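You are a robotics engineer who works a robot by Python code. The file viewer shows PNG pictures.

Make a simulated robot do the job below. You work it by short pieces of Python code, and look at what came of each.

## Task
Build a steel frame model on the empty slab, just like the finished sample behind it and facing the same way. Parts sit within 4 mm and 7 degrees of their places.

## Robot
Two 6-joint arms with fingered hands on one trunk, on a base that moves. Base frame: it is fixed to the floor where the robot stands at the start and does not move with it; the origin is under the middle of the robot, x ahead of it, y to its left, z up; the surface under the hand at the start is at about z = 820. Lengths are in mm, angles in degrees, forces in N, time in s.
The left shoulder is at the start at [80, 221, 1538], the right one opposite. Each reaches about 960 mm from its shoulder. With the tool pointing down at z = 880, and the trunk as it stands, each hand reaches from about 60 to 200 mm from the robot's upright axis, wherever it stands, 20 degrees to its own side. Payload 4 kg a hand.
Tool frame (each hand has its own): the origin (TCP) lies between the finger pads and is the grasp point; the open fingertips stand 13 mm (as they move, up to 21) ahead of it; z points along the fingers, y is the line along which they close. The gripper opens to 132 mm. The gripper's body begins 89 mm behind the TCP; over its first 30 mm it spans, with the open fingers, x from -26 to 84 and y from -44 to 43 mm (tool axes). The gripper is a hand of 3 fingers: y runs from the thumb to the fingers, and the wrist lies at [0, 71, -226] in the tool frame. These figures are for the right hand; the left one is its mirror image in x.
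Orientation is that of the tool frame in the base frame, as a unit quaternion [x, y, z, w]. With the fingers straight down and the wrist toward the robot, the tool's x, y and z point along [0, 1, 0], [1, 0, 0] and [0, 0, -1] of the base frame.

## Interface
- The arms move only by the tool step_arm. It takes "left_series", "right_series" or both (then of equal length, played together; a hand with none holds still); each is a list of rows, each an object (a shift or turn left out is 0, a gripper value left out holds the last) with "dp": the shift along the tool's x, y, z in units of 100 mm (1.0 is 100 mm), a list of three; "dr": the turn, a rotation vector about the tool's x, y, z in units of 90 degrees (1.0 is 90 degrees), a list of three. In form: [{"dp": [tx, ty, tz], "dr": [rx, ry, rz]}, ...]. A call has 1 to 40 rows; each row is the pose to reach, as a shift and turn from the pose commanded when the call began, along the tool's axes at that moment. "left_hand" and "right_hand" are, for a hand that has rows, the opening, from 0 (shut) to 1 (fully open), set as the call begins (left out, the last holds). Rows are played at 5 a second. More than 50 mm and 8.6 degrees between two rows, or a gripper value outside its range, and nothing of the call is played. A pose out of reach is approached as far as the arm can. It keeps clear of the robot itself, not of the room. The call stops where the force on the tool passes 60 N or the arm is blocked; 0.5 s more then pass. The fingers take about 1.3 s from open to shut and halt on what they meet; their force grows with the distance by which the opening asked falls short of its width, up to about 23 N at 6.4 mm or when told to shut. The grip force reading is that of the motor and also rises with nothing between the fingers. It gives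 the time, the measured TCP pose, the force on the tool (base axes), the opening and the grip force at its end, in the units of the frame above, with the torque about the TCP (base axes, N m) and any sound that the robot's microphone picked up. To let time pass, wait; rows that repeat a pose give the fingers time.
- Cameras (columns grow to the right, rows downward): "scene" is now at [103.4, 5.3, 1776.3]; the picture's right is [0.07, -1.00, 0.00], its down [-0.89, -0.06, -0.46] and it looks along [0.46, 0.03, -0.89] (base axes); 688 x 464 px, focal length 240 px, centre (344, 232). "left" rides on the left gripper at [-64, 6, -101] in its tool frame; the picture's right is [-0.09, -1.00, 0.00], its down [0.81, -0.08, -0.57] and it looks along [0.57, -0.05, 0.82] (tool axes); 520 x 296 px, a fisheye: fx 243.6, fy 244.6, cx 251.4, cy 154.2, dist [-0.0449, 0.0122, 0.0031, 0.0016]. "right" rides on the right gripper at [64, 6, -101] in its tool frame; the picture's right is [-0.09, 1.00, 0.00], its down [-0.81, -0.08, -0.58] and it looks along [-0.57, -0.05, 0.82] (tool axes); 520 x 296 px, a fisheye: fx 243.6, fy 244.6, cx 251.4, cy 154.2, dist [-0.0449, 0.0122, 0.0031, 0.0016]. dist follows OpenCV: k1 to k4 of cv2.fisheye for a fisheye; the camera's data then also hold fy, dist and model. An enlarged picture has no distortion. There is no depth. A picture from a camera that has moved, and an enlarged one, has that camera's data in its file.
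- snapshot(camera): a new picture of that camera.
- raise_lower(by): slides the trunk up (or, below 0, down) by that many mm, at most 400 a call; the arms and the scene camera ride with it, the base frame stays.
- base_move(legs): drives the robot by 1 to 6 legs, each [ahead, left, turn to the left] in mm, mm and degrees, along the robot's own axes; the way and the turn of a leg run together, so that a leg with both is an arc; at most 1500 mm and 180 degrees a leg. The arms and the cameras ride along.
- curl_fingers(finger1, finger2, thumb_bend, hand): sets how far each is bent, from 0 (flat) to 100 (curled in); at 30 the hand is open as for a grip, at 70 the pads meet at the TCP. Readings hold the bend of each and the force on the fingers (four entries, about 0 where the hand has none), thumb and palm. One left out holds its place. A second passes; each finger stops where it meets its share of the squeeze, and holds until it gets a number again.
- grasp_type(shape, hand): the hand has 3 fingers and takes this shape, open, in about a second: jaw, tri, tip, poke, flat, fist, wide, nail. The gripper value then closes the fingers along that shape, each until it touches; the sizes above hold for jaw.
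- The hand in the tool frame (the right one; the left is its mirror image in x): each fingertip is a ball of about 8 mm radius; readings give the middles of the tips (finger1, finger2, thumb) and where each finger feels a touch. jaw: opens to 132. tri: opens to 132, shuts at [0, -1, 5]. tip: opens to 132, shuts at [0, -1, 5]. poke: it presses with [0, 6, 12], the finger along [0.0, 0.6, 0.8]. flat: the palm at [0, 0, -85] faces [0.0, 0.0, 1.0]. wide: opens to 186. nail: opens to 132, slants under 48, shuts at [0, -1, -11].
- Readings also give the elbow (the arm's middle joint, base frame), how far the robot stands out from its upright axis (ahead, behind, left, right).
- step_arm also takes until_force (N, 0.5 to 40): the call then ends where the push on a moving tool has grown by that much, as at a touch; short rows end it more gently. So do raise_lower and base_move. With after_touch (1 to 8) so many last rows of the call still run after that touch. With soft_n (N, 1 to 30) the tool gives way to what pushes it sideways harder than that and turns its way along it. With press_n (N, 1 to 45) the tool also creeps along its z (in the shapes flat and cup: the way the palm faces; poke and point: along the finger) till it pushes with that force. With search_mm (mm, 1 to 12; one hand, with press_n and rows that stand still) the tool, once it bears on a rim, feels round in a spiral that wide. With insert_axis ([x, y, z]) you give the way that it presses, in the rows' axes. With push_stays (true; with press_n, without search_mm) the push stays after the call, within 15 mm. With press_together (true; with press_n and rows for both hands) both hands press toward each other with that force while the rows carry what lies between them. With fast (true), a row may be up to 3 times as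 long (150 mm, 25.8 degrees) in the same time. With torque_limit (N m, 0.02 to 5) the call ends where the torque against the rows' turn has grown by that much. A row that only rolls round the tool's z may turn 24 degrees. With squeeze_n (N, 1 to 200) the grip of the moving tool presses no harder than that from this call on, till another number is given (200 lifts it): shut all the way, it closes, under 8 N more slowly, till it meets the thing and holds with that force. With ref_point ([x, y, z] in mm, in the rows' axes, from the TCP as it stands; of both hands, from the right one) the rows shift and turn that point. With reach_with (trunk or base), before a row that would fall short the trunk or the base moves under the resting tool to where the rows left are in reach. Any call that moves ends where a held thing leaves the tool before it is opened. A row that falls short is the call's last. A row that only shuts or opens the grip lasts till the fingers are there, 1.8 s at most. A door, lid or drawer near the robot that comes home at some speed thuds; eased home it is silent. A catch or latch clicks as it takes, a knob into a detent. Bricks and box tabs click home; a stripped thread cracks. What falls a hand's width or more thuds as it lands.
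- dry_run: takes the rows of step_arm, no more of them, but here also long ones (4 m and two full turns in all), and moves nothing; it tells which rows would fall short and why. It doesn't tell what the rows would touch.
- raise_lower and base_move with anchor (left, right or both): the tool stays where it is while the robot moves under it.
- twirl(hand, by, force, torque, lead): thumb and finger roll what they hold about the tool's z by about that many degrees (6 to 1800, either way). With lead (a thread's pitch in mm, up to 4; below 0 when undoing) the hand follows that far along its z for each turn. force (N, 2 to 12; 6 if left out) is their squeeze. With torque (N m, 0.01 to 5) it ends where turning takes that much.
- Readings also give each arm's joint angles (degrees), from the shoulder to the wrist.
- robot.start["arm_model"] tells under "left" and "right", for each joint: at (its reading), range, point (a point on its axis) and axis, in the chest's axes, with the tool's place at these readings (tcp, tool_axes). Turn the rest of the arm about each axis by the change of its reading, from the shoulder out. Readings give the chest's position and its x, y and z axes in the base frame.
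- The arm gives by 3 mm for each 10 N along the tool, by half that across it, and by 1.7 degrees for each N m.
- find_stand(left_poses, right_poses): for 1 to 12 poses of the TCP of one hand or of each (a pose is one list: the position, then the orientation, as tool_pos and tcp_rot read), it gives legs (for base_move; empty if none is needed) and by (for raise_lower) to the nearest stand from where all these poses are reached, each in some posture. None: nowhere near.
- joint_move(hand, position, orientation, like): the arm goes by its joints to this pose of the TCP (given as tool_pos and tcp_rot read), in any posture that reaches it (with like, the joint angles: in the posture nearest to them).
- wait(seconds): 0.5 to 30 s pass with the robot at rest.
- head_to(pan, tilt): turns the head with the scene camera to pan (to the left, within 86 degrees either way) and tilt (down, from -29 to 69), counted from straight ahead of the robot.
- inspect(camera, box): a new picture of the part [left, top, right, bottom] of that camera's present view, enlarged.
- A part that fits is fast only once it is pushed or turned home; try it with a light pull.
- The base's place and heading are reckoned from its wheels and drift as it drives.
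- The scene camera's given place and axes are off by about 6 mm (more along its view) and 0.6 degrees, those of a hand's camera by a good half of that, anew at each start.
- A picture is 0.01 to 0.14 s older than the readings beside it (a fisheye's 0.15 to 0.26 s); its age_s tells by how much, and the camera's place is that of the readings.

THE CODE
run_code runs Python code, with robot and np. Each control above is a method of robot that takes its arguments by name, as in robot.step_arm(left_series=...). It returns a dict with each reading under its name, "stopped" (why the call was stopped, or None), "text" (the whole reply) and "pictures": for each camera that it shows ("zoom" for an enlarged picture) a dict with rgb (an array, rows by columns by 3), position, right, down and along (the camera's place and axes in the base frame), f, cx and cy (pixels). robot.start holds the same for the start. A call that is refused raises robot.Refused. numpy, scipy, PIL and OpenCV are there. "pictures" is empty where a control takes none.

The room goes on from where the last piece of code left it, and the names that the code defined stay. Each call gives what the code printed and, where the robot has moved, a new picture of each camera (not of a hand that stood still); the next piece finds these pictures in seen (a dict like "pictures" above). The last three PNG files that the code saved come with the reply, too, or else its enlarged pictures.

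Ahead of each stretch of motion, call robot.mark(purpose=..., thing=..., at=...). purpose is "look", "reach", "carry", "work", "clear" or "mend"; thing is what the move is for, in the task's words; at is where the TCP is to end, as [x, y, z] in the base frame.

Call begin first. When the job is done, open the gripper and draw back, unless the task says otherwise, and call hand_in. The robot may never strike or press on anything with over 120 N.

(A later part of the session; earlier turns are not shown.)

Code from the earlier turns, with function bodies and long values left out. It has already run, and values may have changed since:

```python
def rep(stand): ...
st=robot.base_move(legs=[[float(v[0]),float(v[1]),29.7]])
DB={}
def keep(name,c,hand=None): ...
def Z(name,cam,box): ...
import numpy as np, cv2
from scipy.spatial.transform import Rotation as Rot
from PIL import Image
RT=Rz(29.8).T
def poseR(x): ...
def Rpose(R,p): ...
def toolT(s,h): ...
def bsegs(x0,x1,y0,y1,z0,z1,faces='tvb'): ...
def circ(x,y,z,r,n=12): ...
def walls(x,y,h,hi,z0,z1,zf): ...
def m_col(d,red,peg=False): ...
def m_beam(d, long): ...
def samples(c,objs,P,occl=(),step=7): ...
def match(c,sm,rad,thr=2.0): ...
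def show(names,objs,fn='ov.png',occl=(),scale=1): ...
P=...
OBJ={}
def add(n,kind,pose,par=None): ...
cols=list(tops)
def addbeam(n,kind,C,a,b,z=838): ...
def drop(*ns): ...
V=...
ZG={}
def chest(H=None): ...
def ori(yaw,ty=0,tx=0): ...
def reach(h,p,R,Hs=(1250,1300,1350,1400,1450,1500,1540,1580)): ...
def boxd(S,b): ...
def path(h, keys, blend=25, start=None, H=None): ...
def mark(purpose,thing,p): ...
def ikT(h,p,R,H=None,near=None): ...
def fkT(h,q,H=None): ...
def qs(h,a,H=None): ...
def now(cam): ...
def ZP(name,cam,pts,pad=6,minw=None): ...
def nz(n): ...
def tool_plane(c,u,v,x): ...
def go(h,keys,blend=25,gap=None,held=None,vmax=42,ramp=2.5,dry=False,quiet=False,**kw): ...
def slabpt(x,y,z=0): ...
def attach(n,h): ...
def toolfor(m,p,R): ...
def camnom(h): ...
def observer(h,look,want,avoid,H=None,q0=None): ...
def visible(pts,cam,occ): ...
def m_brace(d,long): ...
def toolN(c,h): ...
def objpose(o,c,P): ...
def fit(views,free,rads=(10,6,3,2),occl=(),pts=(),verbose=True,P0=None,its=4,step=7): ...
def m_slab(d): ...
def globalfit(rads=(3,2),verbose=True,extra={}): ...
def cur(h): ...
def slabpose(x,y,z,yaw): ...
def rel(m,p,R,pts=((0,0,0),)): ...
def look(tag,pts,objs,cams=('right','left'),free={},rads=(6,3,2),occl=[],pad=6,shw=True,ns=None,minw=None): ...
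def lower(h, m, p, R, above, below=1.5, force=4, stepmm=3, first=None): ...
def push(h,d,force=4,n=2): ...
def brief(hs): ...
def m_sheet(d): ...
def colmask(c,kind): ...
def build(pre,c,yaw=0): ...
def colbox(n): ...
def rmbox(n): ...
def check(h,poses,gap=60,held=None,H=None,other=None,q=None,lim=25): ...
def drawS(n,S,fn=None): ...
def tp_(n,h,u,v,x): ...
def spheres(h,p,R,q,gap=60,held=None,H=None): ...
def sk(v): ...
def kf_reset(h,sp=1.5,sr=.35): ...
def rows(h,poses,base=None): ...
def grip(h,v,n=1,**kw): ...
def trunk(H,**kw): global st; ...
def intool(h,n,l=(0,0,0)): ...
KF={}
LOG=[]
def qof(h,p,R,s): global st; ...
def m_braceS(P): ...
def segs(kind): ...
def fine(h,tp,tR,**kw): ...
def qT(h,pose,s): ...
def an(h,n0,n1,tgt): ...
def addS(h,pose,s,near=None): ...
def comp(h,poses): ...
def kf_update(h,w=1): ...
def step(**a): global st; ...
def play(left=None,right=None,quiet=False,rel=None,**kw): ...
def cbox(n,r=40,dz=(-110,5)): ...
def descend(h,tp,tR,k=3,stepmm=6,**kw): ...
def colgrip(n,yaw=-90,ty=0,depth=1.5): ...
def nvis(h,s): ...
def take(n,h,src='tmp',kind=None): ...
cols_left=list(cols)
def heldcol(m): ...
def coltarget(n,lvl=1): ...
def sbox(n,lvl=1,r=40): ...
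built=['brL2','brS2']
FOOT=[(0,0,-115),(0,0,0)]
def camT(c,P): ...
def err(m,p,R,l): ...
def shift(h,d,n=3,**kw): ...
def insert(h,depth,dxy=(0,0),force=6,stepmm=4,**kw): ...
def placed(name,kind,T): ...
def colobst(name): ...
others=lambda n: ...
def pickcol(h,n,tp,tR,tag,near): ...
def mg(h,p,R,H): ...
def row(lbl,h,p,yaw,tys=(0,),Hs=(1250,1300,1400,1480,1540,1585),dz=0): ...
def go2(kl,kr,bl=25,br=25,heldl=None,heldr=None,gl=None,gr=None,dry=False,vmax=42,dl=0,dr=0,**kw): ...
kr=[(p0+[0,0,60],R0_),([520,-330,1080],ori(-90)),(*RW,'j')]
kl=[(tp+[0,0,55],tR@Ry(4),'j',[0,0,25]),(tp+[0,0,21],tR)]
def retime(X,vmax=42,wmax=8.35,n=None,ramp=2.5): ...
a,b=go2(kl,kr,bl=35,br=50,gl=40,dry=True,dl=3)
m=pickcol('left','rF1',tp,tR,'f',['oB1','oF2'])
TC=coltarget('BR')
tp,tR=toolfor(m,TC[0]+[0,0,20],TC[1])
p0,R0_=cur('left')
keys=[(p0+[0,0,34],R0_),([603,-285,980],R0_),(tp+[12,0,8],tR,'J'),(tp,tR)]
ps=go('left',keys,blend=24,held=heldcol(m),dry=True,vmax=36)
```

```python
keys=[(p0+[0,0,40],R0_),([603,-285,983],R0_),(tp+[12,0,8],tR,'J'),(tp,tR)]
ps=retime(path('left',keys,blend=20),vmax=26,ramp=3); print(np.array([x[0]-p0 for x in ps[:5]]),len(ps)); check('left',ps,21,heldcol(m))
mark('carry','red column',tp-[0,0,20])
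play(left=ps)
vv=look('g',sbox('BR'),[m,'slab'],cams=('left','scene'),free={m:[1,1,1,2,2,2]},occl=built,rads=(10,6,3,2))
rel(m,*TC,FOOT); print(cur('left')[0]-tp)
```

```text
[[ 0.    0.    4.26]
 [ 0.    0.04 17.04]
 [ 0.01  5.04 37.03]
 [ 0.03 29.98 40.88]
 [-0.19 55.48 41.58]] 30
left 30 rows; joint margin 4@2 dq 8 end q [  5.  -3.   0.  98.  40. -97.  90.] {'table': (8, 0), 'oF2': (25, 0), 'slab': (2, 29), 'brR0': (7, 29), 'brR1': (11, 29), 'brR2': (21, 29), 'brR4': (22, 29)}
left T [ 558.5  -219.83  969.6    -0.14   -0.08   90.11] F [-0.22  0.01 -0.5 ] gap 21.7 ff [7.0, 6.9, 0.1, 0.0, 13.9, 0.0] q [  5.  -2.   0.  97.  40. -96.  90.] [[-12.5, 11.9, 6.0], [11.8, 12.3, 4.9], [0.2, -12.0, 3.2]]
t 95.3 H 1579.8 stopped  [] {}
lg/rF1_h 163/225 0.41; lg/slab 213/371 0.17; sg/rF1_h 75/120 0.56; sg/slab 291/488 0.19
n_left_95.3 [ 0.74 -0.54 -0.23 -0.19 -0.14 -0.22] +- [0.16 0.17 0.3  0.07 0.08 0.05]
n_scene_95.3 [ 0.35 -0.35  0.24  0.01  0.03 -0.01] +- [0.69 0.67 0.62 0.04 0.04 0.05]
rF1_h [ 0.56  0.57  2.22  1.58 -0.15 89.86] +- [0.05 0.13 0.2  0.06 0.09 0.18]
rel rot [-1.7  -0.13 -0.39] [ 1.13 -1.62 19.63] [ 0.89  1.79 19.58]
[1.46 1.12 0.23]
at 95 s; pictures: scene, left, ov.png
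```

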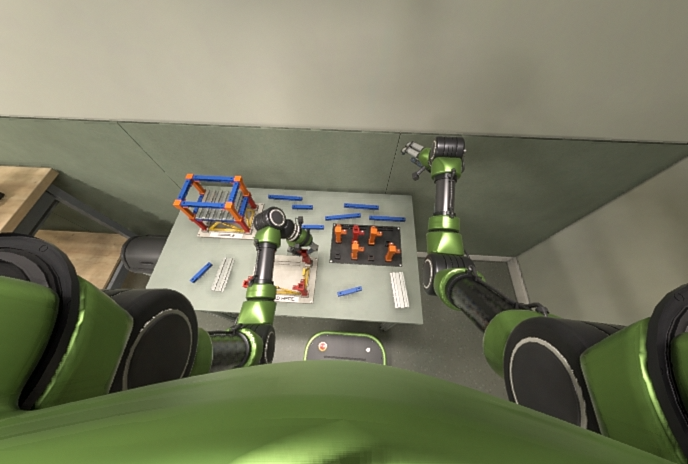

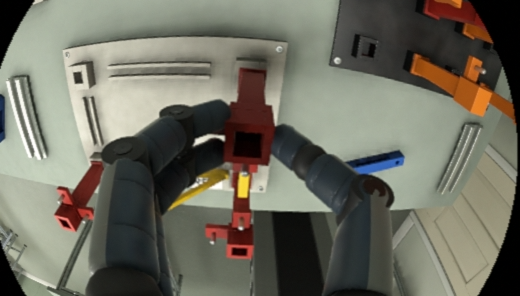

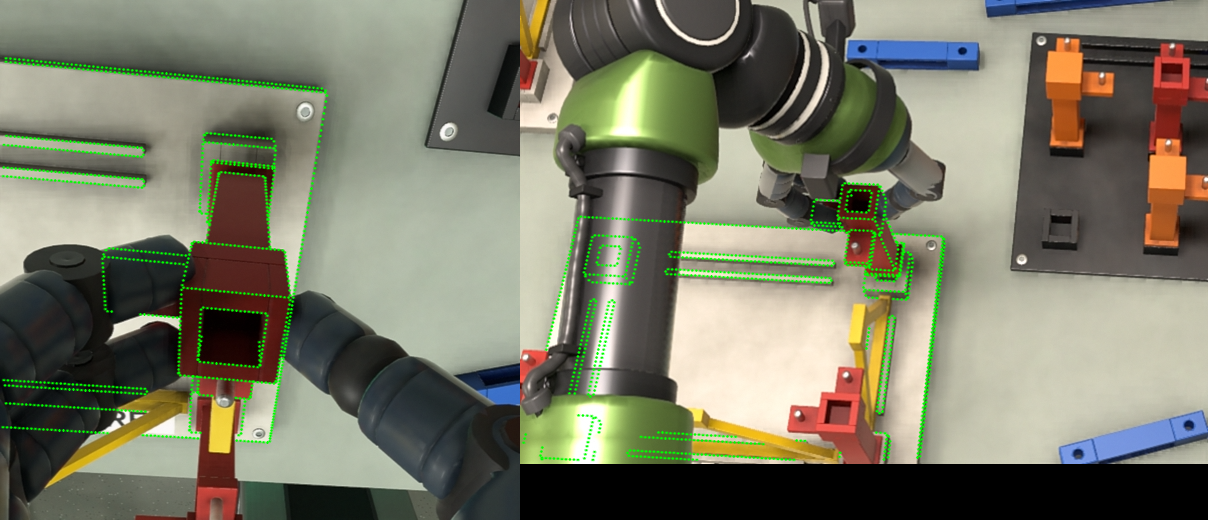

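```python
def placecol(h,m,TC,tag,box,objs,cams,occl,maxit=2,hov=17,tol=1.1):
    for i in range(maxit+1):
        e=err(m,*TC,FOOT[0]); et=err(m,*TC,FOOT[1]); q,Q=objpose(m,dict(st=st),P); rv=np.degrees(Rot.from_matrix(Q@TC[1].T).as_rotvec())
        if np.abs(e[:2]).max()<tol and np.abs(rv[:2]).max()<1.5 and abs(rv[2])<2: break
        if i==maxit: print('not aligned'); return False
        if i==0:
            tp,tR=toolfor(m,TC[0]+[0,0,hov],TC[1]); fine(h,tp,tR,quiet=True)
        else: shift(h,[-e[0]*.8,-e[1]*.8,min(1,max(0,hov-e[2]))],n=2)
        look(tag+str(i),box,objs,cams=cams,free={m:[.5,.5,.5,1,1,1]},occl=occl,shw=False); rel(m,*TC,FOOT)
    insert(h,e[2]+3,-(e[:2]+et[:2])/2*.7)
    look(tag+'i',box,objs,cams=cams,free={m:[1,1,1,2,2,2]},occl=occl); rel(m,*TC,FOOT)
    return err(m,*TC,FOOT[1])[2]<1.5
mark('work','red column',toolfor(m,*TC)[0])
ok=placecol('left',m,TC,'h',sbox('BR'),[m,'slab'],('left','scene'),built); print(ok)
```

```text
left 2 rows; joint margin 19@0 dq 1 end q [  4.  -2.   0.  98.  39. -96.  91.] {}
lh0/rF1_h 165/219 0.22; lh0/slab 228/393 0.15; sh0/rF1_h 80/120 0.37; sh0/slab 308/484 0.22
n_left_96.0 [-0.14 -1.02  0.32 -0.09  0.04 -0.02] +- [0.15 0.16 0.28 0.07 0.07 0.04]
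n_scene_96.0 [-0.18 -0.08 -0.05  0.01 -0.   -0.02] +- [0.68 0.65 0.58 0.04 0.04 0.05]
rF1_h [ 0.6   0.27  2.67  1.61 -0.04 89.98] +- [0.05 0.12 0.18 0.06 0.07 0.18]
rel rot [-0.03  0.1   0.3 ] [-0.81  0.01 18.51] [-0.61  0.07 18.51]
left T [ 559.13 -222.15  964.      0.07   -1.92   90.69] F [-0.27 -0.88  0.7 ] gap 21.7 ff [6.9, 7.2, 0.0, 0.0, 14.5, 0.0] q [  3.  -2.   0.  97.  38. -95.  91.] [[-12.0, 11.8, 4.5], [12.4, 12.4, 4.5], [1.0, -11.9, 3.3]]
t 97.2 H 1579.9 stopped stopped in row 4 (left hand): the force on the tool changed by as much as was asked; the commanded pose now li [] {}
lhi/rF1_h 172/231 0.28; lhi/slab 241/399 0.13; shi/rF1_h 79/119 0.42; shi/slab 297/485 0.23
n_left_97.2 [-0.54 -0.21 -0.12 -0.12 -0.   -0.09] +- [0.16 0.16 0.28 0.07 0.08 0.04]
n_scene_97.2 [-0.3  -0.33 -0.04  0.02 -0.   -0.02] +- [0.69 0.65 0.6  0.04 0.04 0.05]
rF1_h [-0.28  0.03  3.32  0.1  -0.45 90.07] +- [0.05 0.13 0.2  0.06 0.08 0.18]
rel rot [1.7  0.53 0.55] [-0.28  2.26 15.24] [ 0.8  -1.15 15.18]
False
at 97 s; pictures: scene, left, ov.png
```

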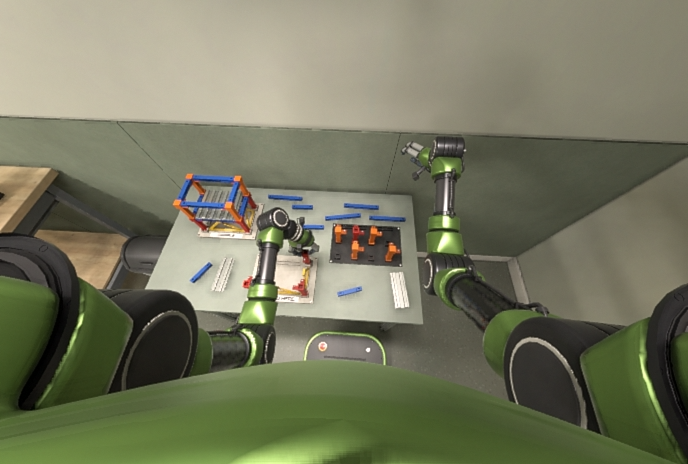

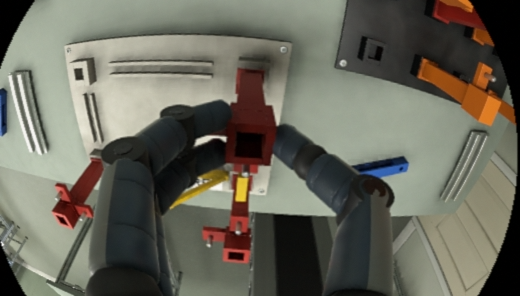

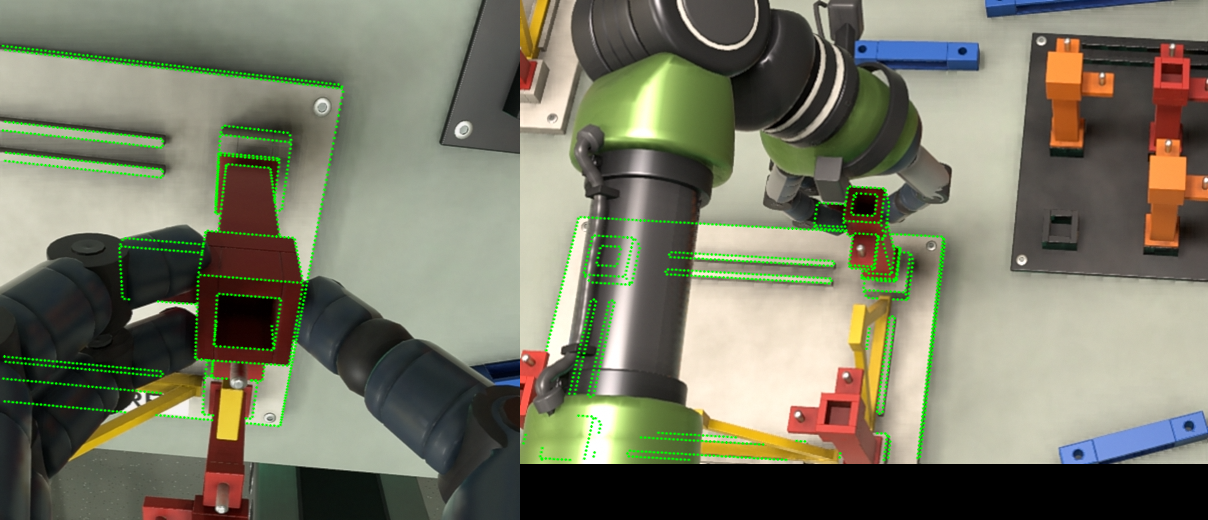

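```python
print([ (L['t'],RT@np.array(L['st']['right_tool_pos'])) for L in LOG if L['t']>85 and L['h']=='left'])
for h in('right','left'):
  prev=None
  for L in LOG:
    if L['h']!=h or 'st' not in L or L['t']<48: continue
    s=L['st']; r=L['rows'][-1]; has='n_%s_%.1f'%(h,s['time']) in P
    if prev is not None:
        p0,R0=nvis(h,prev); c=p0+R0@np.array(r['dp'])*100; p1,R1=nvis(h,s)
        if np.linalg.norm(c-p0)<60: print(h[0],L['t'],len(L['rows']),'stop' if L['stopped'] else '    ','v' if has else ' ','cmd',c-p0,'vis-cmd',p1-c,'true-KF',p1-L['kf'][0],'dq',np.delete(np.array(s[h+'_joint angles'])-prev[h+'_joint angles'],2))
        else: print(h[0],L['t'],'LONG',c-p0,'true-KF',p1-L['kf'][0])
    prev=s
show('lh0',[m,'slab'],'ov1.png',occl=built)
p,R=objpose(m,dict(st=st),P)
c=ZP('sh2','scene',[p+R@np.array([x,y,z]) for x in(-15,15) for y in(-15,15) for z in(-95,-135)],pad=2)
Image.fromarray(DB['lU2']['rgb'][210:320,220:330]).resize((660,660),Image.BICUBIC).save('ov2.png')
```

```text
[(85.6, array([ 886.04, -597.67, 1164.2 ])), (86.9, array([ 886.17, -597.63, 1164.1 ])), (87.5, array([ 886.17, -597.63, 1164.  ])), (88.8, array([ 886.31, -597.6 , 1164.  ])), (95.3, array([ 886.05, -595.83, 1164.5 ])), (96.0, array([ 886.28, -595.85, 1164.4 ])), (97.2, array([ 886.3 , -597.01, 1164.7 ]))]
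r 49.3 4      v cmd [  5.36   5.31 -17.2 ] vis-cmd [1.74 0.24 0.82] true-KF [ 0.84 -2.15  2.83] dq [-0.7  0.8 -3.6  0.   3.5 -2. ]
r 50.2 3      v cmd [-3.63 -2.7  -3.13] vis-cmd [-0.21 -0.18  0.15] true-KF [-0.1  -0.16  1.44] dq [ 0.6 -0.3 -0.2  0.5 -0.4 -0.5]
r 50.8 2        cmd [-0.27  0.51 -2.13] vis-cmd [-0.21 -0.48 -0.34] true-KF [-0.28 -0.58  1.02] dq [-0.2  0.  -0.3 -0.5  0.3  0.1]
r 52.4 1      v cmd [0. 0. 0.] vis-cmd [-0.15 -0.77 -1.42] true-KF [-0.43 -1.25 -0.42] dq [ 0.   0.  -0.1 -0.1  0.   0. ]
r 56.1 LONG [-174.81  267.29   28.71] true-KF [ 0.47 -0.88 -0.02]
r 57.9 8 stop v cmd [ -0.67   1.68 -24.66] vis-cmd [-0.57  2.49 17.34] true-KF [-0.31  0.52 -0.96] dq [-0.6 -0.3 -0.6 -0.9  2.  -0.6]
r 58.7 3      v cmd [-0.01 -2.77  1.5 ] vis-cmd [-0.46  0.42 -1.45] true-KF [-0.74  0.95 -2.24] dq [ 0.2 -0.5  0.8  0.  -0.4  0. ]
r 60.1 5      v cmd [  0.2  -0.4 -18. ] vis-cmd [ 1.35 -2.25  2.81] true-KF [ 0.69 -1.24  0.51] dq [ 0.3  0.4 -3.2 -0.5  2.2 -1.9]
r 61.3 1      v cmd [0. 0. 0.] vis-cmd [-0.11  0.39 -1.37] true-KF [ 0.51 -0.77 -0.83] dq [ 0.   0.  -0.2 -0.1  0.2 -0.1]
r 65.2 LONG [ 250.98 -339.76   16.32] true-KF [ 0.16 -0.04  0.07]
r 66.4 4      v cmd [ -0.92  -0.37 -21.08] vis-cmd [-1.34 -0.81 -0.51] true-KF [-0.78 -0.56  0.45] dq [ 0.1  0.  -3.6  0.   3.1 -2.7]
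r 67.9 1      v cmd [0. 0. 0.] vis-cmd [-0.35 -0.11 -1.72] true-KF [-1.1  -0.64 -1.22] dq [0. 0. 0. 0. 0. 0.]
r 73.0 LONG [-251.9   541.28   25.27] true-KF [ 0.78 -1.6  -1.27]
r 75.2 6 stop v cmd [ -1.29   1.31 -21.  ] vis-cmd [-0.09  4.05  3.61] true-KF [ 0.27  1.73 -0.05] dq [-0.4  2.9 -8.2  1.8  4.9 -2.3]
r 76.3 1      v cmd [0. 0. 0.] vis-cmd [-0.45 -0.28  0.28] true-KF [-0.18  1.41  0.24] dq [ 0.  -0.2  0.4  0.2  0.  -0.1]
r 85.6 LONG [ 459.35 -576.3   216.79] true-KF [0.33 0.09 0.47]
l 86.9 4      v cmd [ -1.05   2.47 -20.11] vis-cmd [-1.77  2.81  1.11] true-KF [-0.01  1.24  0.77] dq [ 0.3  0.2 -3.8  0.3  2.3  1.5]
l 87.5 2      v cmd [ 1.42 -2.25 -0.89] vis-cmd [-0.46  0.62 -1.17] true-KF [-0.44  1.83 -0.44] dq [-0.1  0.5 -0.7  0.1  0.2  0.3]
l 88.8 1      v cmd [0. 0. 0.] vis-cmd [ 0.66 -0.88  0.25] true-KF [ 0.24  0.93 -0.2 ] dq [ 0.   0.  -0.1  0.   0.   0. ]
l 95.3 LONG [-44.52 121.23  27.9 ] true-KF [1.28 0.72 0.13]
l 96.0 2      v cmd [-0.89 -1.72 -2.6 ] vis-cmd [-0.92  0.04  1.05] true-KF [0.35 0.72 1.16] dq [-1.3 -0.2  0.3 -1.7  0.9  1.5]
l 97.2 6 stop v cmd [  0.5   -0.03 -21.51] vis-cmd [ 0.65 -0.29 17.56] true-KF [ 0.25  0.11 -0.07] dq [ 0.   0.2 -0.8  0.   0.5 -0.3]
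at 97 s; pictures: ov1.png, ov2.png
```

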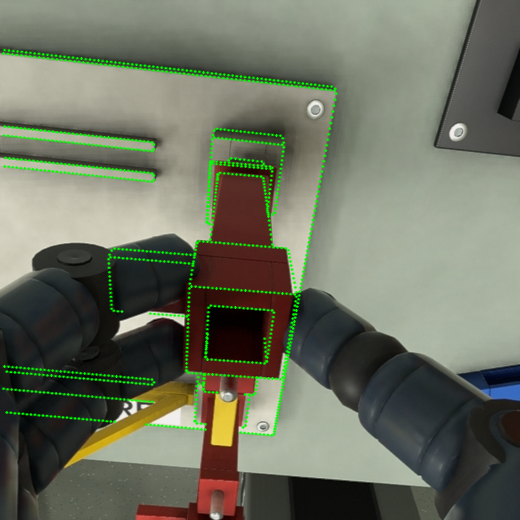

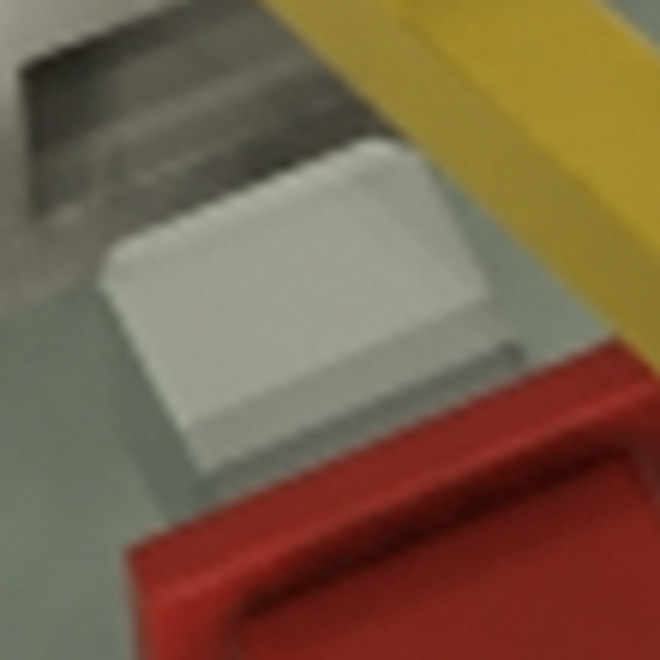

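```python
mark('mend','red column',toolfor(m,*TC)[0])
tp,tR=toolfor(m,TC[0]+[0,0,17.5],TC[1]); p0,R0_=cur('left')
play(left=[(p0+[0,0,2.3],R0_),(tp,tR),(tp,tR)],rel=True,quiet=True)
vv=look('i',sbox('BR'),[m,'slab'],cams=('left','scene'),free={m:[1,1,1,2,2,2]},occl=built)
rel(m,*TC,FOOT)
```

```text
li/rF1_h 184/232 0.24; li/slab 188/389 0.15; si/rF1_h 82/120 0.36; si/slab 298/487 0.22
n_left_98.1 [-0.84  0.87 -0.01  0.07  0.01  0.12] +- [0.16 0.17 0.3  0.07 0.08 0.05]
n_scene_98.1 [-0.1  -0.08 -0.06  0.    0.   -0.  ] +- [0.68 0.67 0.6  0.04 0.04 0.05]
rF1_h [-0.49  0.21  2.79 -0.71 -0.08 90.  ] +- [0.05 0.13 0.2  0.06 0.08 0.17]
rel rot [ 0.89 -0.42 -0.01] [ 0.09  2.42 16.8 ] [-0.74  0.63 16.78]
at 98 s; pictures: scene, ov.png
```

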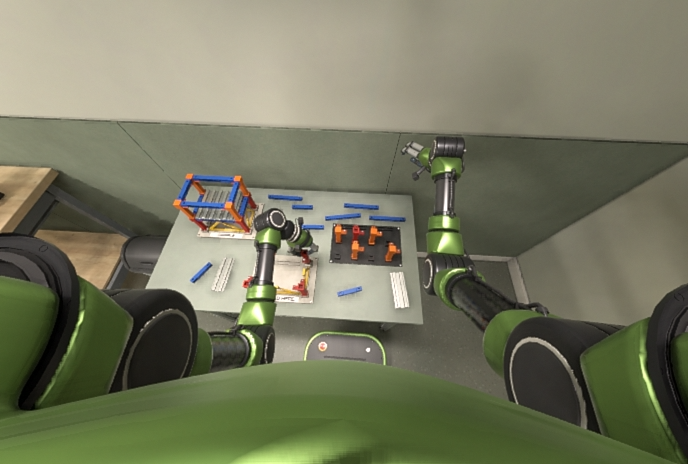

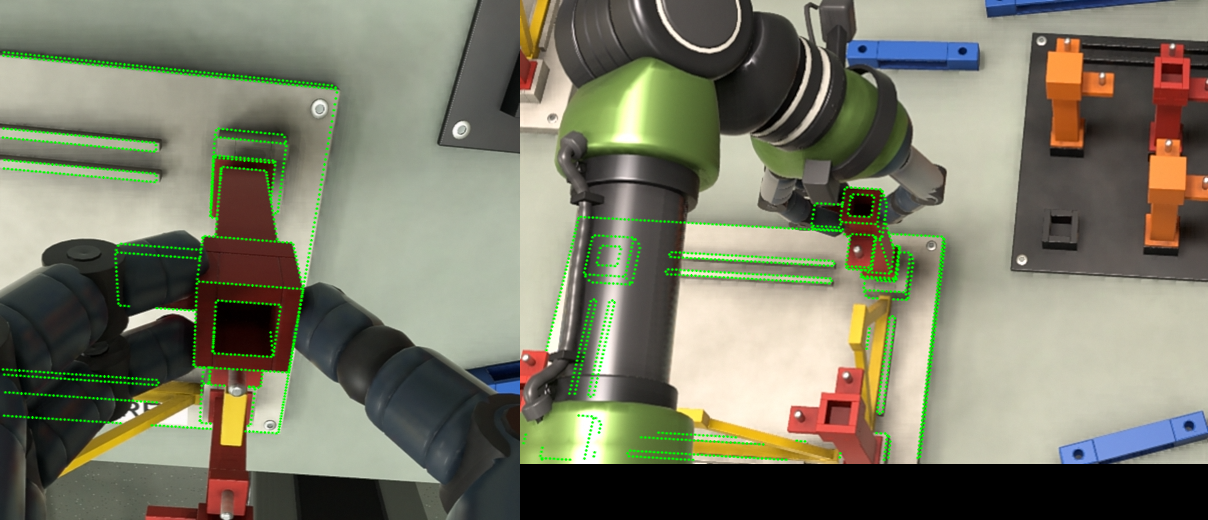

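```python
e=err(m,*TC,FOOT[0]); shift('left',[-e[0],-e[1]*.95,0.6],n=3)
vv=look('j',sbox('BR'),[m,'slab'],cams=('left','scene'),free={m:[1,1,1,2,2,2]},occl=built,shw=False)
rel(m,*TC,FOOT)
def insert2(h,z,dxy=(0,0),touch=15,force=3,extra=3):
    # slow across the rim, then quicker to the seat
    p0,R0=cur(h); d=[]; x=0
    while x<z+extra:
        x+=1.5 if x<z-touch+3 else 4; d.append(min(x,z+extra))
    play(**{h:[(p0+np.array([dxy[0]*min(1,x/4),dxy[1]*min(1,x/4),-x]),R0) for x in d]},rel=True,until_force=force)
e=err(m,*TC,FOOT[0])
if np.abs(e[:2]).max()<1.0:
    insert2('left',e[2],-e[:2]*.6)
    vv=look('k',sbox('BR'),[m,'slab'],cams=('left','scene'),free={m:[1,1,1,2,2,2]},occl=built)
    rel(m,*TC,FOOT)
```

```text
lj/rF1_h 179/232 0.25; lj/slab 235/383 0.13; sj/rF1_h 87/120 0.41; sj/slab 302/485 0.23
n_left_98.9 [-0.51  0.03 -0.69  0.04 -0.02 -0.06] +- [0.15 0.16 0.28 0.07 0.07 0.04]
n_scene_98.9 [-0.05  0.11 -0.07 -0.01 -0.01  0.01] +- [0.68 0.66 0.59 0.04 0.04 0.05]
rF1_h [-0.53  0.27  2.71 -0.74 -0.11 90.01] +- [0.05 0.13 0.2  0.06 0.08 0.18]
rel rot [ 0.77 -0.37 -0.18] [-0.73  0.97 17.03] [-1.48 -0.58 17.02]
left T [ 557.3  -222.14  949.4    -0.5    -0.1    90.  ] F [-0.71  0.17  0.1 ] gap 21.3 ff [6.8, 7.2, 0.0, 0.1, 13.7, 0.0] q [  4.  -3.   0.  94.  40. -93.  88.] [[-12.2, 11.7, 4.6], [10.7, 11.8, 4.5], [-0.1, -11.4, 2.7]]
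t 101.2 H 1579.9 stopped stopped in row 8 (left hand): the force on the tool changed by as much as was asked; the commanded pose now li [] {}
lk/rF1_h 153/199 0.27; lk/slab 232/380 0.13; sk/rF1_h 82/118 0.30; sk/slab 294/479 0.24
n_left_101.2 [ 0.06 -1.07 -0.09 -0.06 -0.03 -0.04] +- [0.15 0.16 0.28 0.07 0.08 0.05]
n_scene_101.2 [-0.2  -0.16  0.02  0.01 -0.   -0.01] +- [0.69 0.66 0.6  0.04 0.04 0.05]
rF1_h [-0.37  0.07  3.05 -0.69 -0.48 90.17] +- [0.06 0.14 0.22 0.07 0.1  0.21]
rel rot [ 0.73 -0.05  0.01] [-0.42 -0.53  0.37] [-0.52 -1.99  0.36]
at 101 s; pictures: scene, left, ov.png
```

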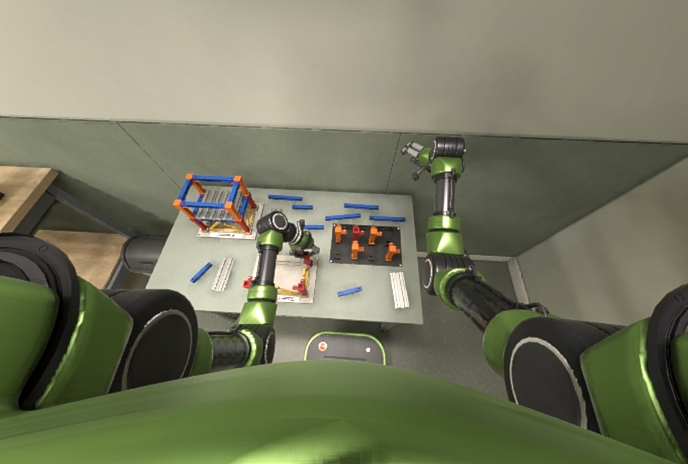

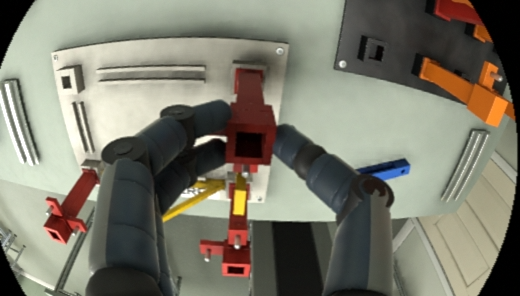

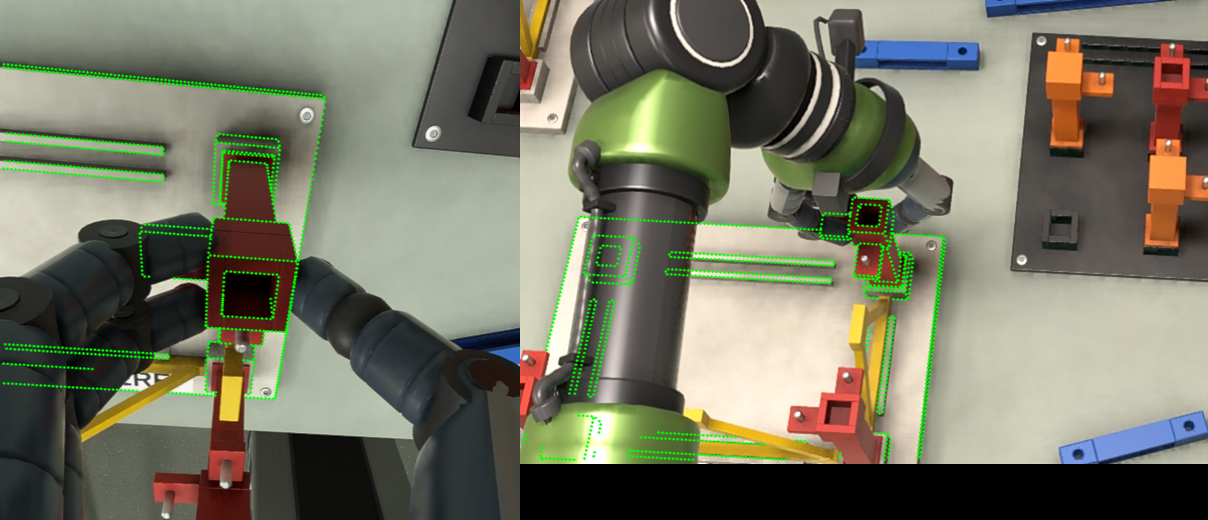

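```python
mark('clear','red column',cur('left')[0]+[0,0,30])
grip('left',0.26)
placed('cBR','red',TC); colobst('cBR')
n='rB2'; tp,tR=colgrip(n,depth=2); p0,R0_=cur('left')
keys=[(p0+[0,0,40],R0_),(tp+[0,0,50],tR,'J',[0,0,8]),(tp+[0,0,21],tR)]
ps=retime(path('left',keys,blend=25),vmax=30); mm,b=check('left',ps,35)
if mm>1.5 and min(v[0] for v in b.values())>=1:
    mark('reach','red column',tp); play(left=ps)
    vv=look('l',cbox('rB2'),['rB2','oF2','oB1'],cams=('left',),occl=cols_left,rads=(14,8,4,2),ns=[1.2]*3+[.12]*3)
    print(intool('left','rB2'),cur('left')[0]-ps[-1][0],KF['left'][0]-ps[-1][0])
```

```text
left T [ 557.02 -222.21  949.5    -0.47    0.01   90.  ] F [-0.1  -0.17 -0.5 ] gap 34.4 ff [0.0, 0.0, 0.0, 0.0, 0.0, 0.1] q [  4.  -3.   0.  94.  40. -93.  88.] 
t 102.5 H 1580.0 stopped  [] {}
[[-11.6, 25.6, 5.7], [12.5, 24.8, 5.8], [-0.5, -26.4, 3.5]]
left 27 rows; joint margin 1@18 dq 9 end q [ -32.   35.    0.   43.  -34. -101.  -57.] {'cBR': (5, 0), 'cBRb': (17, 0), 'cBRc': (11, 0), 'cBRp': (18, 0), 'cBRq': (3, 0), 'rB2': (11, 26), 'rB2q': (17, 26), 'oB1q': (22, 26)}
at 103 s; pictures: scene, left
```

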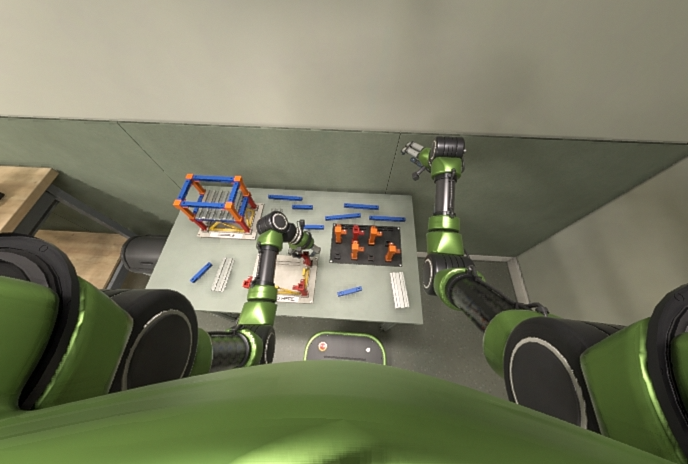

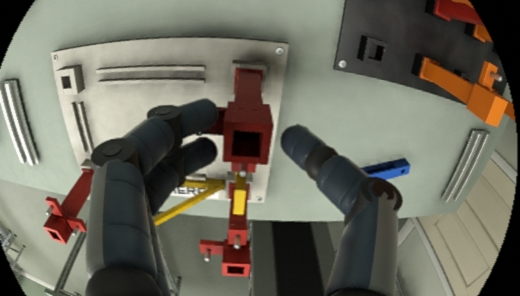

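```python
keys=[(p0+[0,0,42],R0_),(tp+[0,0,52],tR,'j',[0,0,10]),(tp+[0,0,21],tR)]
ps=retime(path('left',keys,blend=25),vmax=30); mm,b=check('left',ps,35)
if mm>1.5 and min(v[0] for v in b.values())>=1:
    mark('reach','red column',tp); play(left=ps)
    vv=look('l',cbox('rB2'),['rB2','oF2','oB1'],cams=('left',),occl=cols_left,rads=(14,8,4,2),ns=[1.2]*3+[.12]*3)
    print(intool('left','rB2'),cur('left')[0]-ps[-1][0],KF['left'][0]-ps[-1][0])
```

```text
left 27 rows; joint margin 9@23 dq 7 end q [ -32.   35.    0.   43.  -34. -101.  -57.] {'cBR': (5, 0), 'cBRb': (17, 0), 'cBRc': (11, 0), 'cBRp': (18, 0), 'cBRq': (3, 0), 'oB1': (13, 16), 'oB1p': (22, 17), 'rB2': (11, 26), 'rB2q': (17, 26), 'oB1q': (22, 26)}
left T [ 675.58 -417.44  962.3     0.08   -0.14  -89.89] F [ 0.26 -0.15 -0.9 ] gap 34.8 ff [0.1, 0.1, 0.0, 0.1, 0.1, 0.0] q [ -32.   35.    0.   44.  -33. -101.  -57.] 
t 109.1 H 1580.0 stopped  [] {}
ll/rB2 239/265 0.25; ll/oF2 40/56 0.83; ll/oB1 137/195 0.36
n_left_109.1 [ 1.6  -0.15 -0.61  0.1   0.04  0.07] +- [0.07 0.04 0.12 0.04 0.04 0.04]
[ 1.13 -2.09 17.67] [-1.13 -1.68 -1.33] [-1.01 -0.57 -0.31]
at 109 s; pictures: scene, left, ov.png
```

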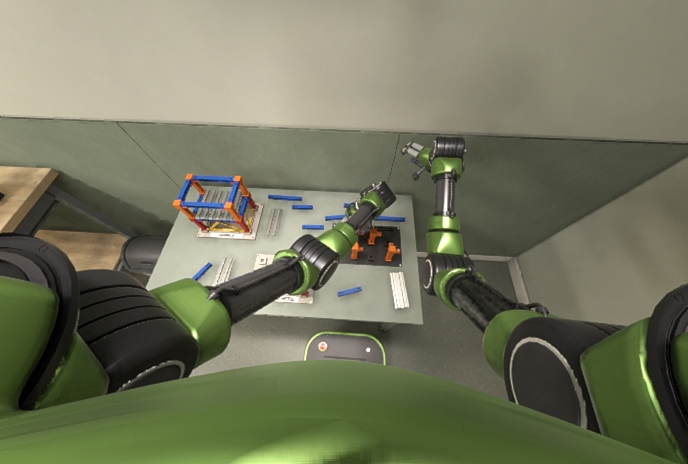

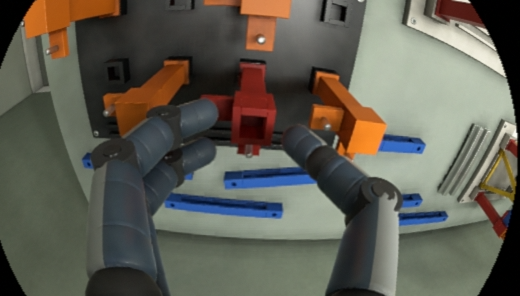

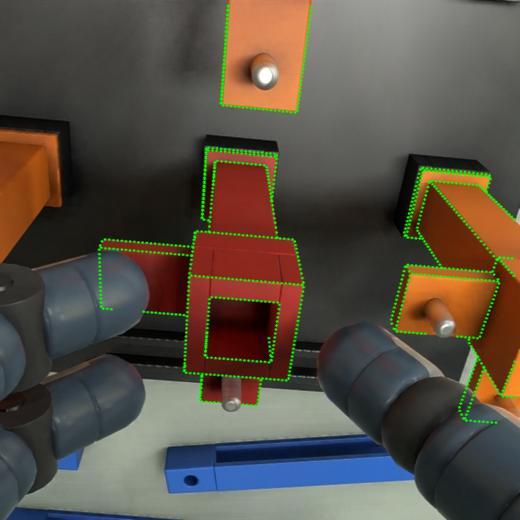

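```python
def hedge(h,f=.6):
    d=(cur(h)[0]-KF[h][0])*f; d[2]=0; return np.clip(d,-1.2,1.2)
def pickcol(h,n,tp,tR,tag,near,sq=15):
    descend(h,tp+hedge(h),tR,quiet=True)
    for i in range(2):
        look(tag+str(i),cbox(n),[n]+near,cams=(h,),occl=cols_left,shw=False,rads=(8,4,2))
        e=cur(h)[0]-tp; et=tR.T@e; print('grip error in tool',et,'ff',st[h+'_finger forces'])
        if abs(et[0])<1.7 and abs(et[1])<3 and -2<et[2]<2.5: break
        if i==1: return None
        shift(h,-e*.9,n=2)
    grip(h,0.0,squeeze_n=sq)
    add('tmp',OBJ[n][0],[*P[n][:2],P['zg'][1],0,0,P[n][5]])
    look(tag+'g',cbox(n),['tmp']+near,cams=(h,),occl=others(n),free={'tmp':[1,1,.3,1,1,1]})
    print(intool(h,'tmp')); return take(n,h)
m=pickcol('left','rB2',tp,tR,'m',['oB1'])
TC=coltarget('BL'); tp,tR=toolfor(m,TC[0]+[0,0,20],TC[1]); p0,R0_=cur('left')
keys=[(p0+[0,0,42],R0_),([605,-343,984],R0_),([605,-290,984],R0_),(tp+[12,4,10],tR,'J',[10,0,0]),(tp,tR)]
ps=retime(path('left',keys,blend=18),vmax=30,ramp=3); print(np.array([x[0]-p0 for x in ps[:5]]),len(ps)); check('left',ps,21,heldcol(m))
```

```text
lm0/rB2 203/247 0.26; lm0/oB1 140/195 0.37
n_left_110.5 [-0.08 -0.45  0.13  0.07  0.03 -0.  ] +- [0.07 0.04 0.12 0.04 0.05 0.05]
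grip error in tool [ 1.85  0.27 -2.21] ff [0.0, 0.0, 0.1, 0.0, 0.0, 0.0]
lm1/rB2 199/244 0.27; lm1/oB1 123/192 0.37
n_left_111.2 [ 0.85 -0.35 -0.01  0.08  0.06  0.  ] +- [0.08 0.04 0.13 0.04 0.05 0.05]
grip error in tool [-0.29 -0.09 -0.17] ff [0.0, 0.0, 0.0, 0.1, 0.0, 0.0]
left T [ 677.12 -415.56  941.9     0.08   -0.14  -89.89] F [ 0.56 -0.43  0.1 ] gap 20.5 ff [7.7, 6.4, 0.1, 0.0, 13.9, 0.1] q [-32.  37.   0.  36. -33. -96. -54.] [[-11.2, 12.4, 4.4], [11.7, 13.2, 4.7], [-0.7, -11.4, 4.3]]
t 112.9 H 1580.0 stopped  [] {}
[[-11.7, 17.8, 4.9], [11.4, 17.7, 5.0], [-0.3, -18.2, 3.4]]
lmg/tmp 175/235 0.27; lmg/oB1 144/192 0.37
n_left_112.9 [ 0.4  -0.13 -0.43  0.02  0.03 -0.03] +- [0.16 0.14 0.24 0.06 0.07 0.09]
tmp [ 678.37 -416.3   944.11    0.74   -0.11    0.08] +- [0.18 0.15 0.24 0.09 0.1  0.19]
[ 0.86  0.62 -2.64]
[[ -0.     0.     4.91]
 [ -0.01   0.01  19.63]
 [ -5.57   5.58  40.83]
 [-26.29  26.35  42.19]
 [-47.08  47.19  42.34]] 44
left 44 rows; joint margin 4@5 dq 10 end q [ 28.  -7.   0. 102.  20. -61. 148.] {'table': (9, 0), 'oB1': (17, 4), 'oB1c': (10, 3), 'oB1q': (15, 0), 'oB3': (25, 0), 'oF2b': (13, 3), 'oF2p': (20, 3), 'oF2': (18, 4), 'cBR': (13, 23), 'cBRq': (16, 24), 'cBRc': (25, 21), 'slab': (2, 43)}
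at 113 s; pictures: scene, left, ov.png
```

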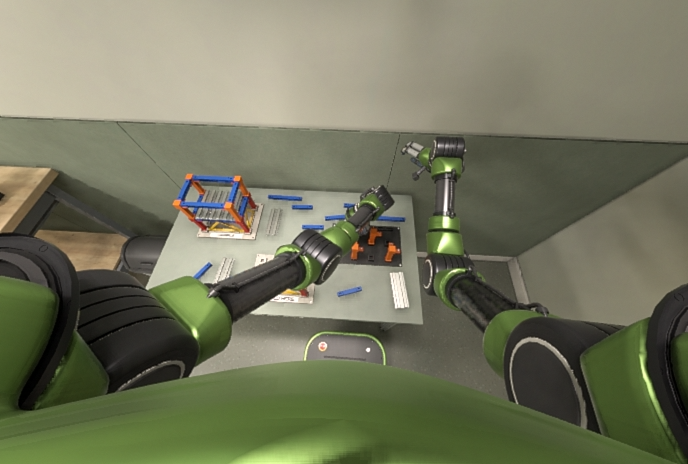

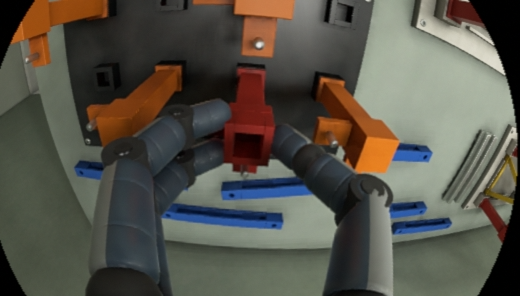

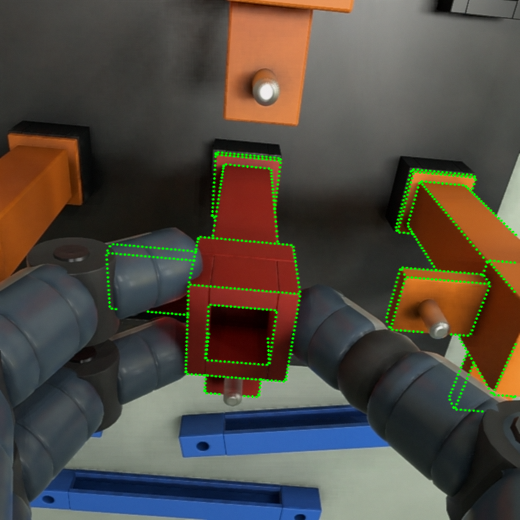

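```python
keys=[(p0+[0,0,42],R0_),([603,-338,984],R0_),(tp+[10,4,10],tR,'J',[22,0,0]),(tp,tR)]
ps=retime(path('left',keys,blend=18),vmax=32,ramp=2.6); print(np.array([x[0]-p0 for x in ps[:4]]),len(ps)); mm,b=check('left',ps,21,heldcol(m))
if len(ps)<=41 and mm>1.5 and min(v[0] for k,v in b.items() if k!='slab')>=8:
    if len(ps)>40: ps=ps[:-2]+ps[-1:]
    mark('carry','red column',tp-[0,0,20]); play(left=ps)
    vv=look('n',sbox('BL'),[m,'slab'],cams=('left','scene'),free={m:[1,1,1,2,2,2]},occl=built,rads=(10,6,3,2))
    rel(m,*TC,FOOT); print(cur('left')[0]-tp,hedge('left'))
```

```text
[[ -0.     0.     6.12]
 [ -0.06   0.07  24.49]
 [-12.31  12.84  42.  ]
 [-34.35  35.82  42.24]] 41
left 41 rows; joint margin 3@5 dq 11 end q [ 28.  -7.   0. 102.  20. -61. 148.] {'table': (10, 0), 'oB1': (18, 4), 'oB1c': (14, 2), 'oB1q': (16, 0), 'oF2b': (18, 3), 'oF2p': (23, 3), 'oF2': (21, 4), 'cBR': (7, 21), 'cBRp': (24, 19), 'cBRq': (18, 21), 'slab': (2, 40)}
at 113 s; pictures: none, as the robot has not moved
```

```python
keys=[(p0+[0,0,42],R0_),([603,-338,984],R0_),(tp+[10,4,10],tR,'J',[42,0,4]),(tp,tR)]
ps=retime(path('left',keys,blend=18),vmax=34,ramp=2.6); print(np.array([x[0]-p0 for x in ps[:4]]),len(ps)); mm,b=check('left',ps,21,heldcol(m))
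if len(ps)<=41 and mm>1.5 and min(v[0] for k,v in b.items() if k!='slab')>=8:
    if len(ps)>40: ps=ps[:-2]+ps[-1:]
    mark('carry','red column',tp-[0,0,20]); play(left=ps)
    vv=look('n',sbox('BL'),[m,'slab'],cams=('left','scene'),free={m:[1,1,1,2,2,2]},occl=built,rads=(10,6,3,2))
    rel(m,*TC,FOOT); print(cur('left')[0]-tp,hedge('left'))
```

```text
[[ -0.     0.     6.46]
 [ -0.09   0.1   25.83]
 [-14.36  14.97  42.07]
 [-37.61  39.21  42.27]] 41
left 41 rows; joint margin 4@5 dq 12 end q [ 28.  -7.   0. 102.  20. -61. 148.] {'table': (11, 0), 'oB1': (17, 8), 'oB1c': (13, 2), 'oB1q': (16, 0), 'oF2b': (16, 2), 'oF2p': (23, 2), 'oF2': (23, 3), 'cBR': (14, 20), 'slab': (2, 40)}
left T [ 559.52  -18.86  970.5    -0.09   -0.98 -179.9 ] F [ 0.52 -0.3  -1.6 ] gap 20.4 ff [7.2, 6.6, 0.1, 0.1, 13.6, 0.1] q [ 28.  -7.   0. 102.  20. -61. 148.] [[-11.0, 13.1, 4.6], [11.5, 11.9, 4.3], [-0.5, -10.4, 3.5]]
t 122.1 H 1581.2 stopped  [] {}
ln/rB2_h 158/228 0.21; ln/slab 373/466 0.20; sn/rB2_h 96/128 0.34; sn/slab 333/347 0.13
n_left_122.1 [-0.4   0.21 -0.38  0.06 -0.05 -0.06] +- [0.17 0.11 0.25 0.06 0.07 0.03]
n_scene_122.1 [-0.07 -0.1   0.48  0.    0.01 -0.02] +- [0.68 0.68 0.59 0.04 0.04 0.04]
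rB2_h [ 0.76  1.3   1.87  1.54 -0.59 90.29] +- [0.04 0.11 0.17 0.06 0.07 0.17]
rel rot [-0.43 -0.61  0.22] [ 2.29  0.79 20.  ] [ 1.06  1.65 19.99]
[1.21 2.09 0.77] [0.42 0.98 0.  ]
at 122 s; pictures: scene, left, ov.png
```

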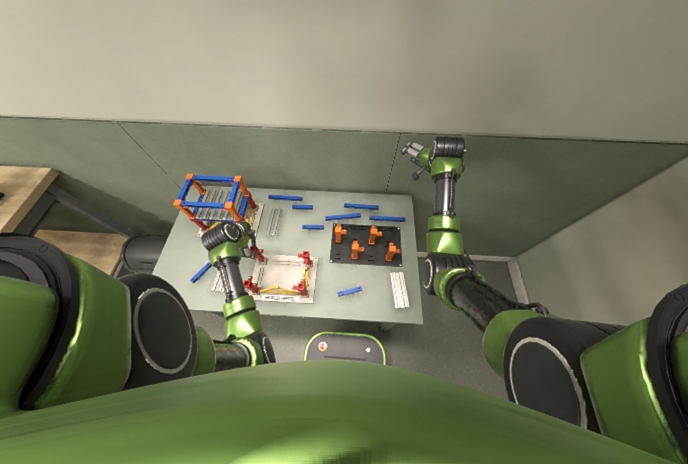

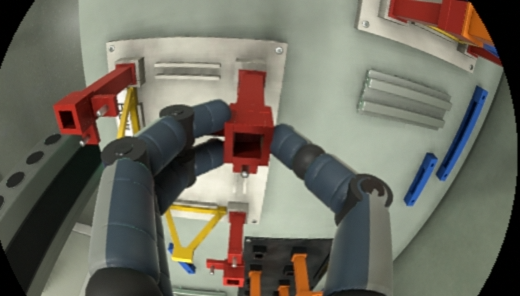

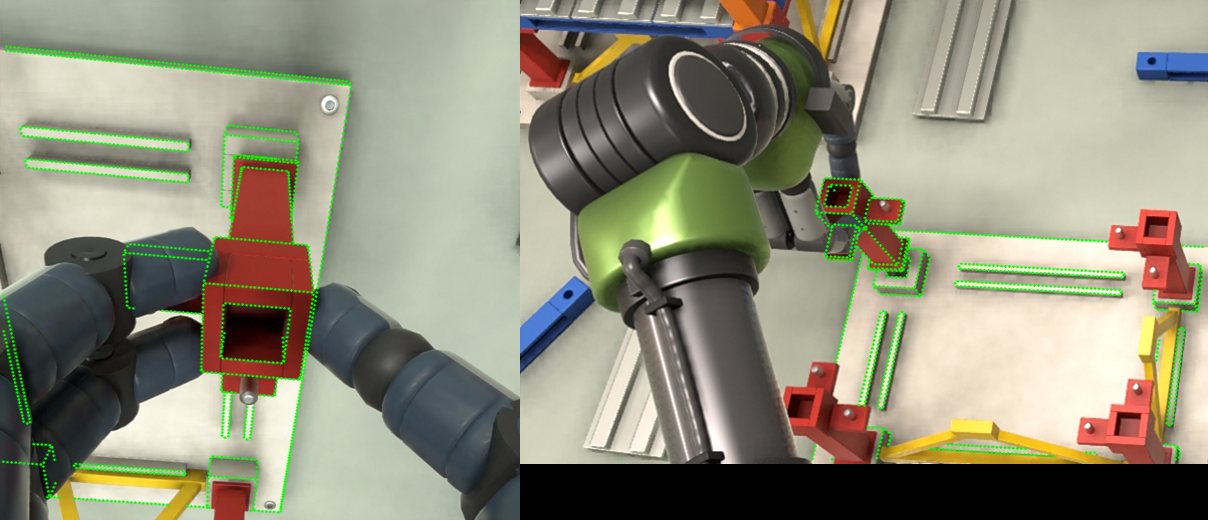

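```python
def placecol(h,m,TC,tag,box,objs,cams,occl,maxit=3,hov=17,tol=1.0,first=True,touch=15):
    for i in range(maxit+1):
        e=err(m,*TC,FOOT[0]); q,Q=objpose(m,dict(st=st),P); rv=np.degrees(Rot.from_matrix(Q@TC[1].T).as_rotvec())
        turn=np.abs(rv[:2]).max()>1.3 or abs(rv[2])>1.5
        if np.abs(e[:2]).max()<tol and not turn and e[2]<hov+2.5: break
        if i==maxit: print('not aligned'); return False
        hd=hedge(h) if (i==0 and first) else np.zeros(3)
        if turn:
            tp,tR=toolfor(m,TC[0]+[0,0,max(hov,min(e[2],hov+1))],TC[1]); fine(h,tp+hd,tR,quiet=True)
        else: shift(h,np.array([-e[0],-e[1],hov-e[2]])+hd,n=3)
        look(tag+str(i),box,objs,cams=cams,free={m:[.5,.5,.5,1,1,1]},occl=occl,shw=False,rads=(6,3,2)); rel(m,*TC,FOOT)
    insert2(h,e[2],-e[:2]*.6,touch=touch)
    look(tag+'i',box,objs,cams=cams,free={m:[1,1,1,2,2,2]},occl=occl); rel(m,*TC,FOOT)
    return err(m,*TC,FOOT[1])[2]<1.5
mark('work','red column',toolfor(m,*TC)[0])
ok=placecol('left',m,TC,'o',sbox('BL'),[m,'slab'],('left','scene'),built); print(ok)
```

```text
lo0/rB2_h 158/220 0.21; lo0/slab 356/461 0.19; so0/rB2_h 97/128 0.41; so0/slab 332/344 0.13
n_left_123.1 [-1.12 -0.08  0.17  0.07 -0.   -0.09] +- [0.17 0.11 0.25 0.06 0.07 0.03]
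n_scene_123.1 [-0.11 -0.2   0.26  0.01  0.01 -0.01] +- [0.68 0.68 0.59 0.04 0.04 0.04]
rB2_h [ 0.75  1.14  2.1   1.53 -0.68 90.32] +- [0.04 0.11 0.16 0.06 0.08 0.17]
rel rot [-0.51 -0.56  0.22] [-0.67 -1.03 17.89] [-1.79 -0.02 17.88]
lo1/rB2_h 158/220 0.28; lo1/slab 362/455 0.17; so1/rB2_h 89/128 0.37; so1/slab 333/344 0.14
n_left_123.9 [-0.41 -0.15  1.22 -0.03 -0.08 -0.03] +- [0.17 0.11 0.25 0.06 0.07 0.03]
n_scene_123.9 [ 0.11 -0.33  0.22  0.03  0.03 -0.05] +- [0.68 0.68 0.59 0.04 0.04 0.04]
rB2_h [ 0.75  0.99  2.3   1.53 -0.75 90.31] +- [0.05 0.11 0.16 0.06 0.08 0.18]
rel rot [-0.57 -0.57  0.21] [-0.46 -0.8  17.24] [-1.61  0.36 17.23]
left T [ 557.41  -18.92  949.8    -0.09   -0.98 -179.96] F [-0.69 -0.41  0.1 ] gap 21.2 ff [8.1, 6.5, 0.1, 0.0, 14.6, 0.0] q [ 28.  -7.   0.  99.  20. -58. 146.] [[-11.3, 12.7, 5.1], [10.5, 12.3, 3.8], [0.2, -11.5, 3.5]]
t 126.1 H 1581.1 stopped stopped in row 8 (left hand): the force on the tool changed by as much as was asked; the commanded pose now li [] {}
loi/rB2_h 136/189 0.27; loi/slab 360/483 0.18; soi/rB2_h 85/126 0.31; soi/slab 322/335 0.14
n_left_126.1 [-0.18 -0.26 -0.06  0.05 -0.   -0.04] +- [0.17 0.1  0.22 0.05 0.07 0.04]
n_scene_126.1 [-0.21 -0.25  0.17  0.   -0.   -0.  ] +- [0.69 0.68 0.59 0.04 0.04 0.04]
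rB2_h [ 0.2   0.91  2.86  1.03 -0.72 90.16] +- [0.06 0.12 0.19 0.08 0.1  0.22]
rel rot [-0.57 -0.05  0.05] [-0.15  0.35  0.6 ] [-0.25  1.5   0.59]
True
at 126 s; pictures: scene, left, ov.png
```

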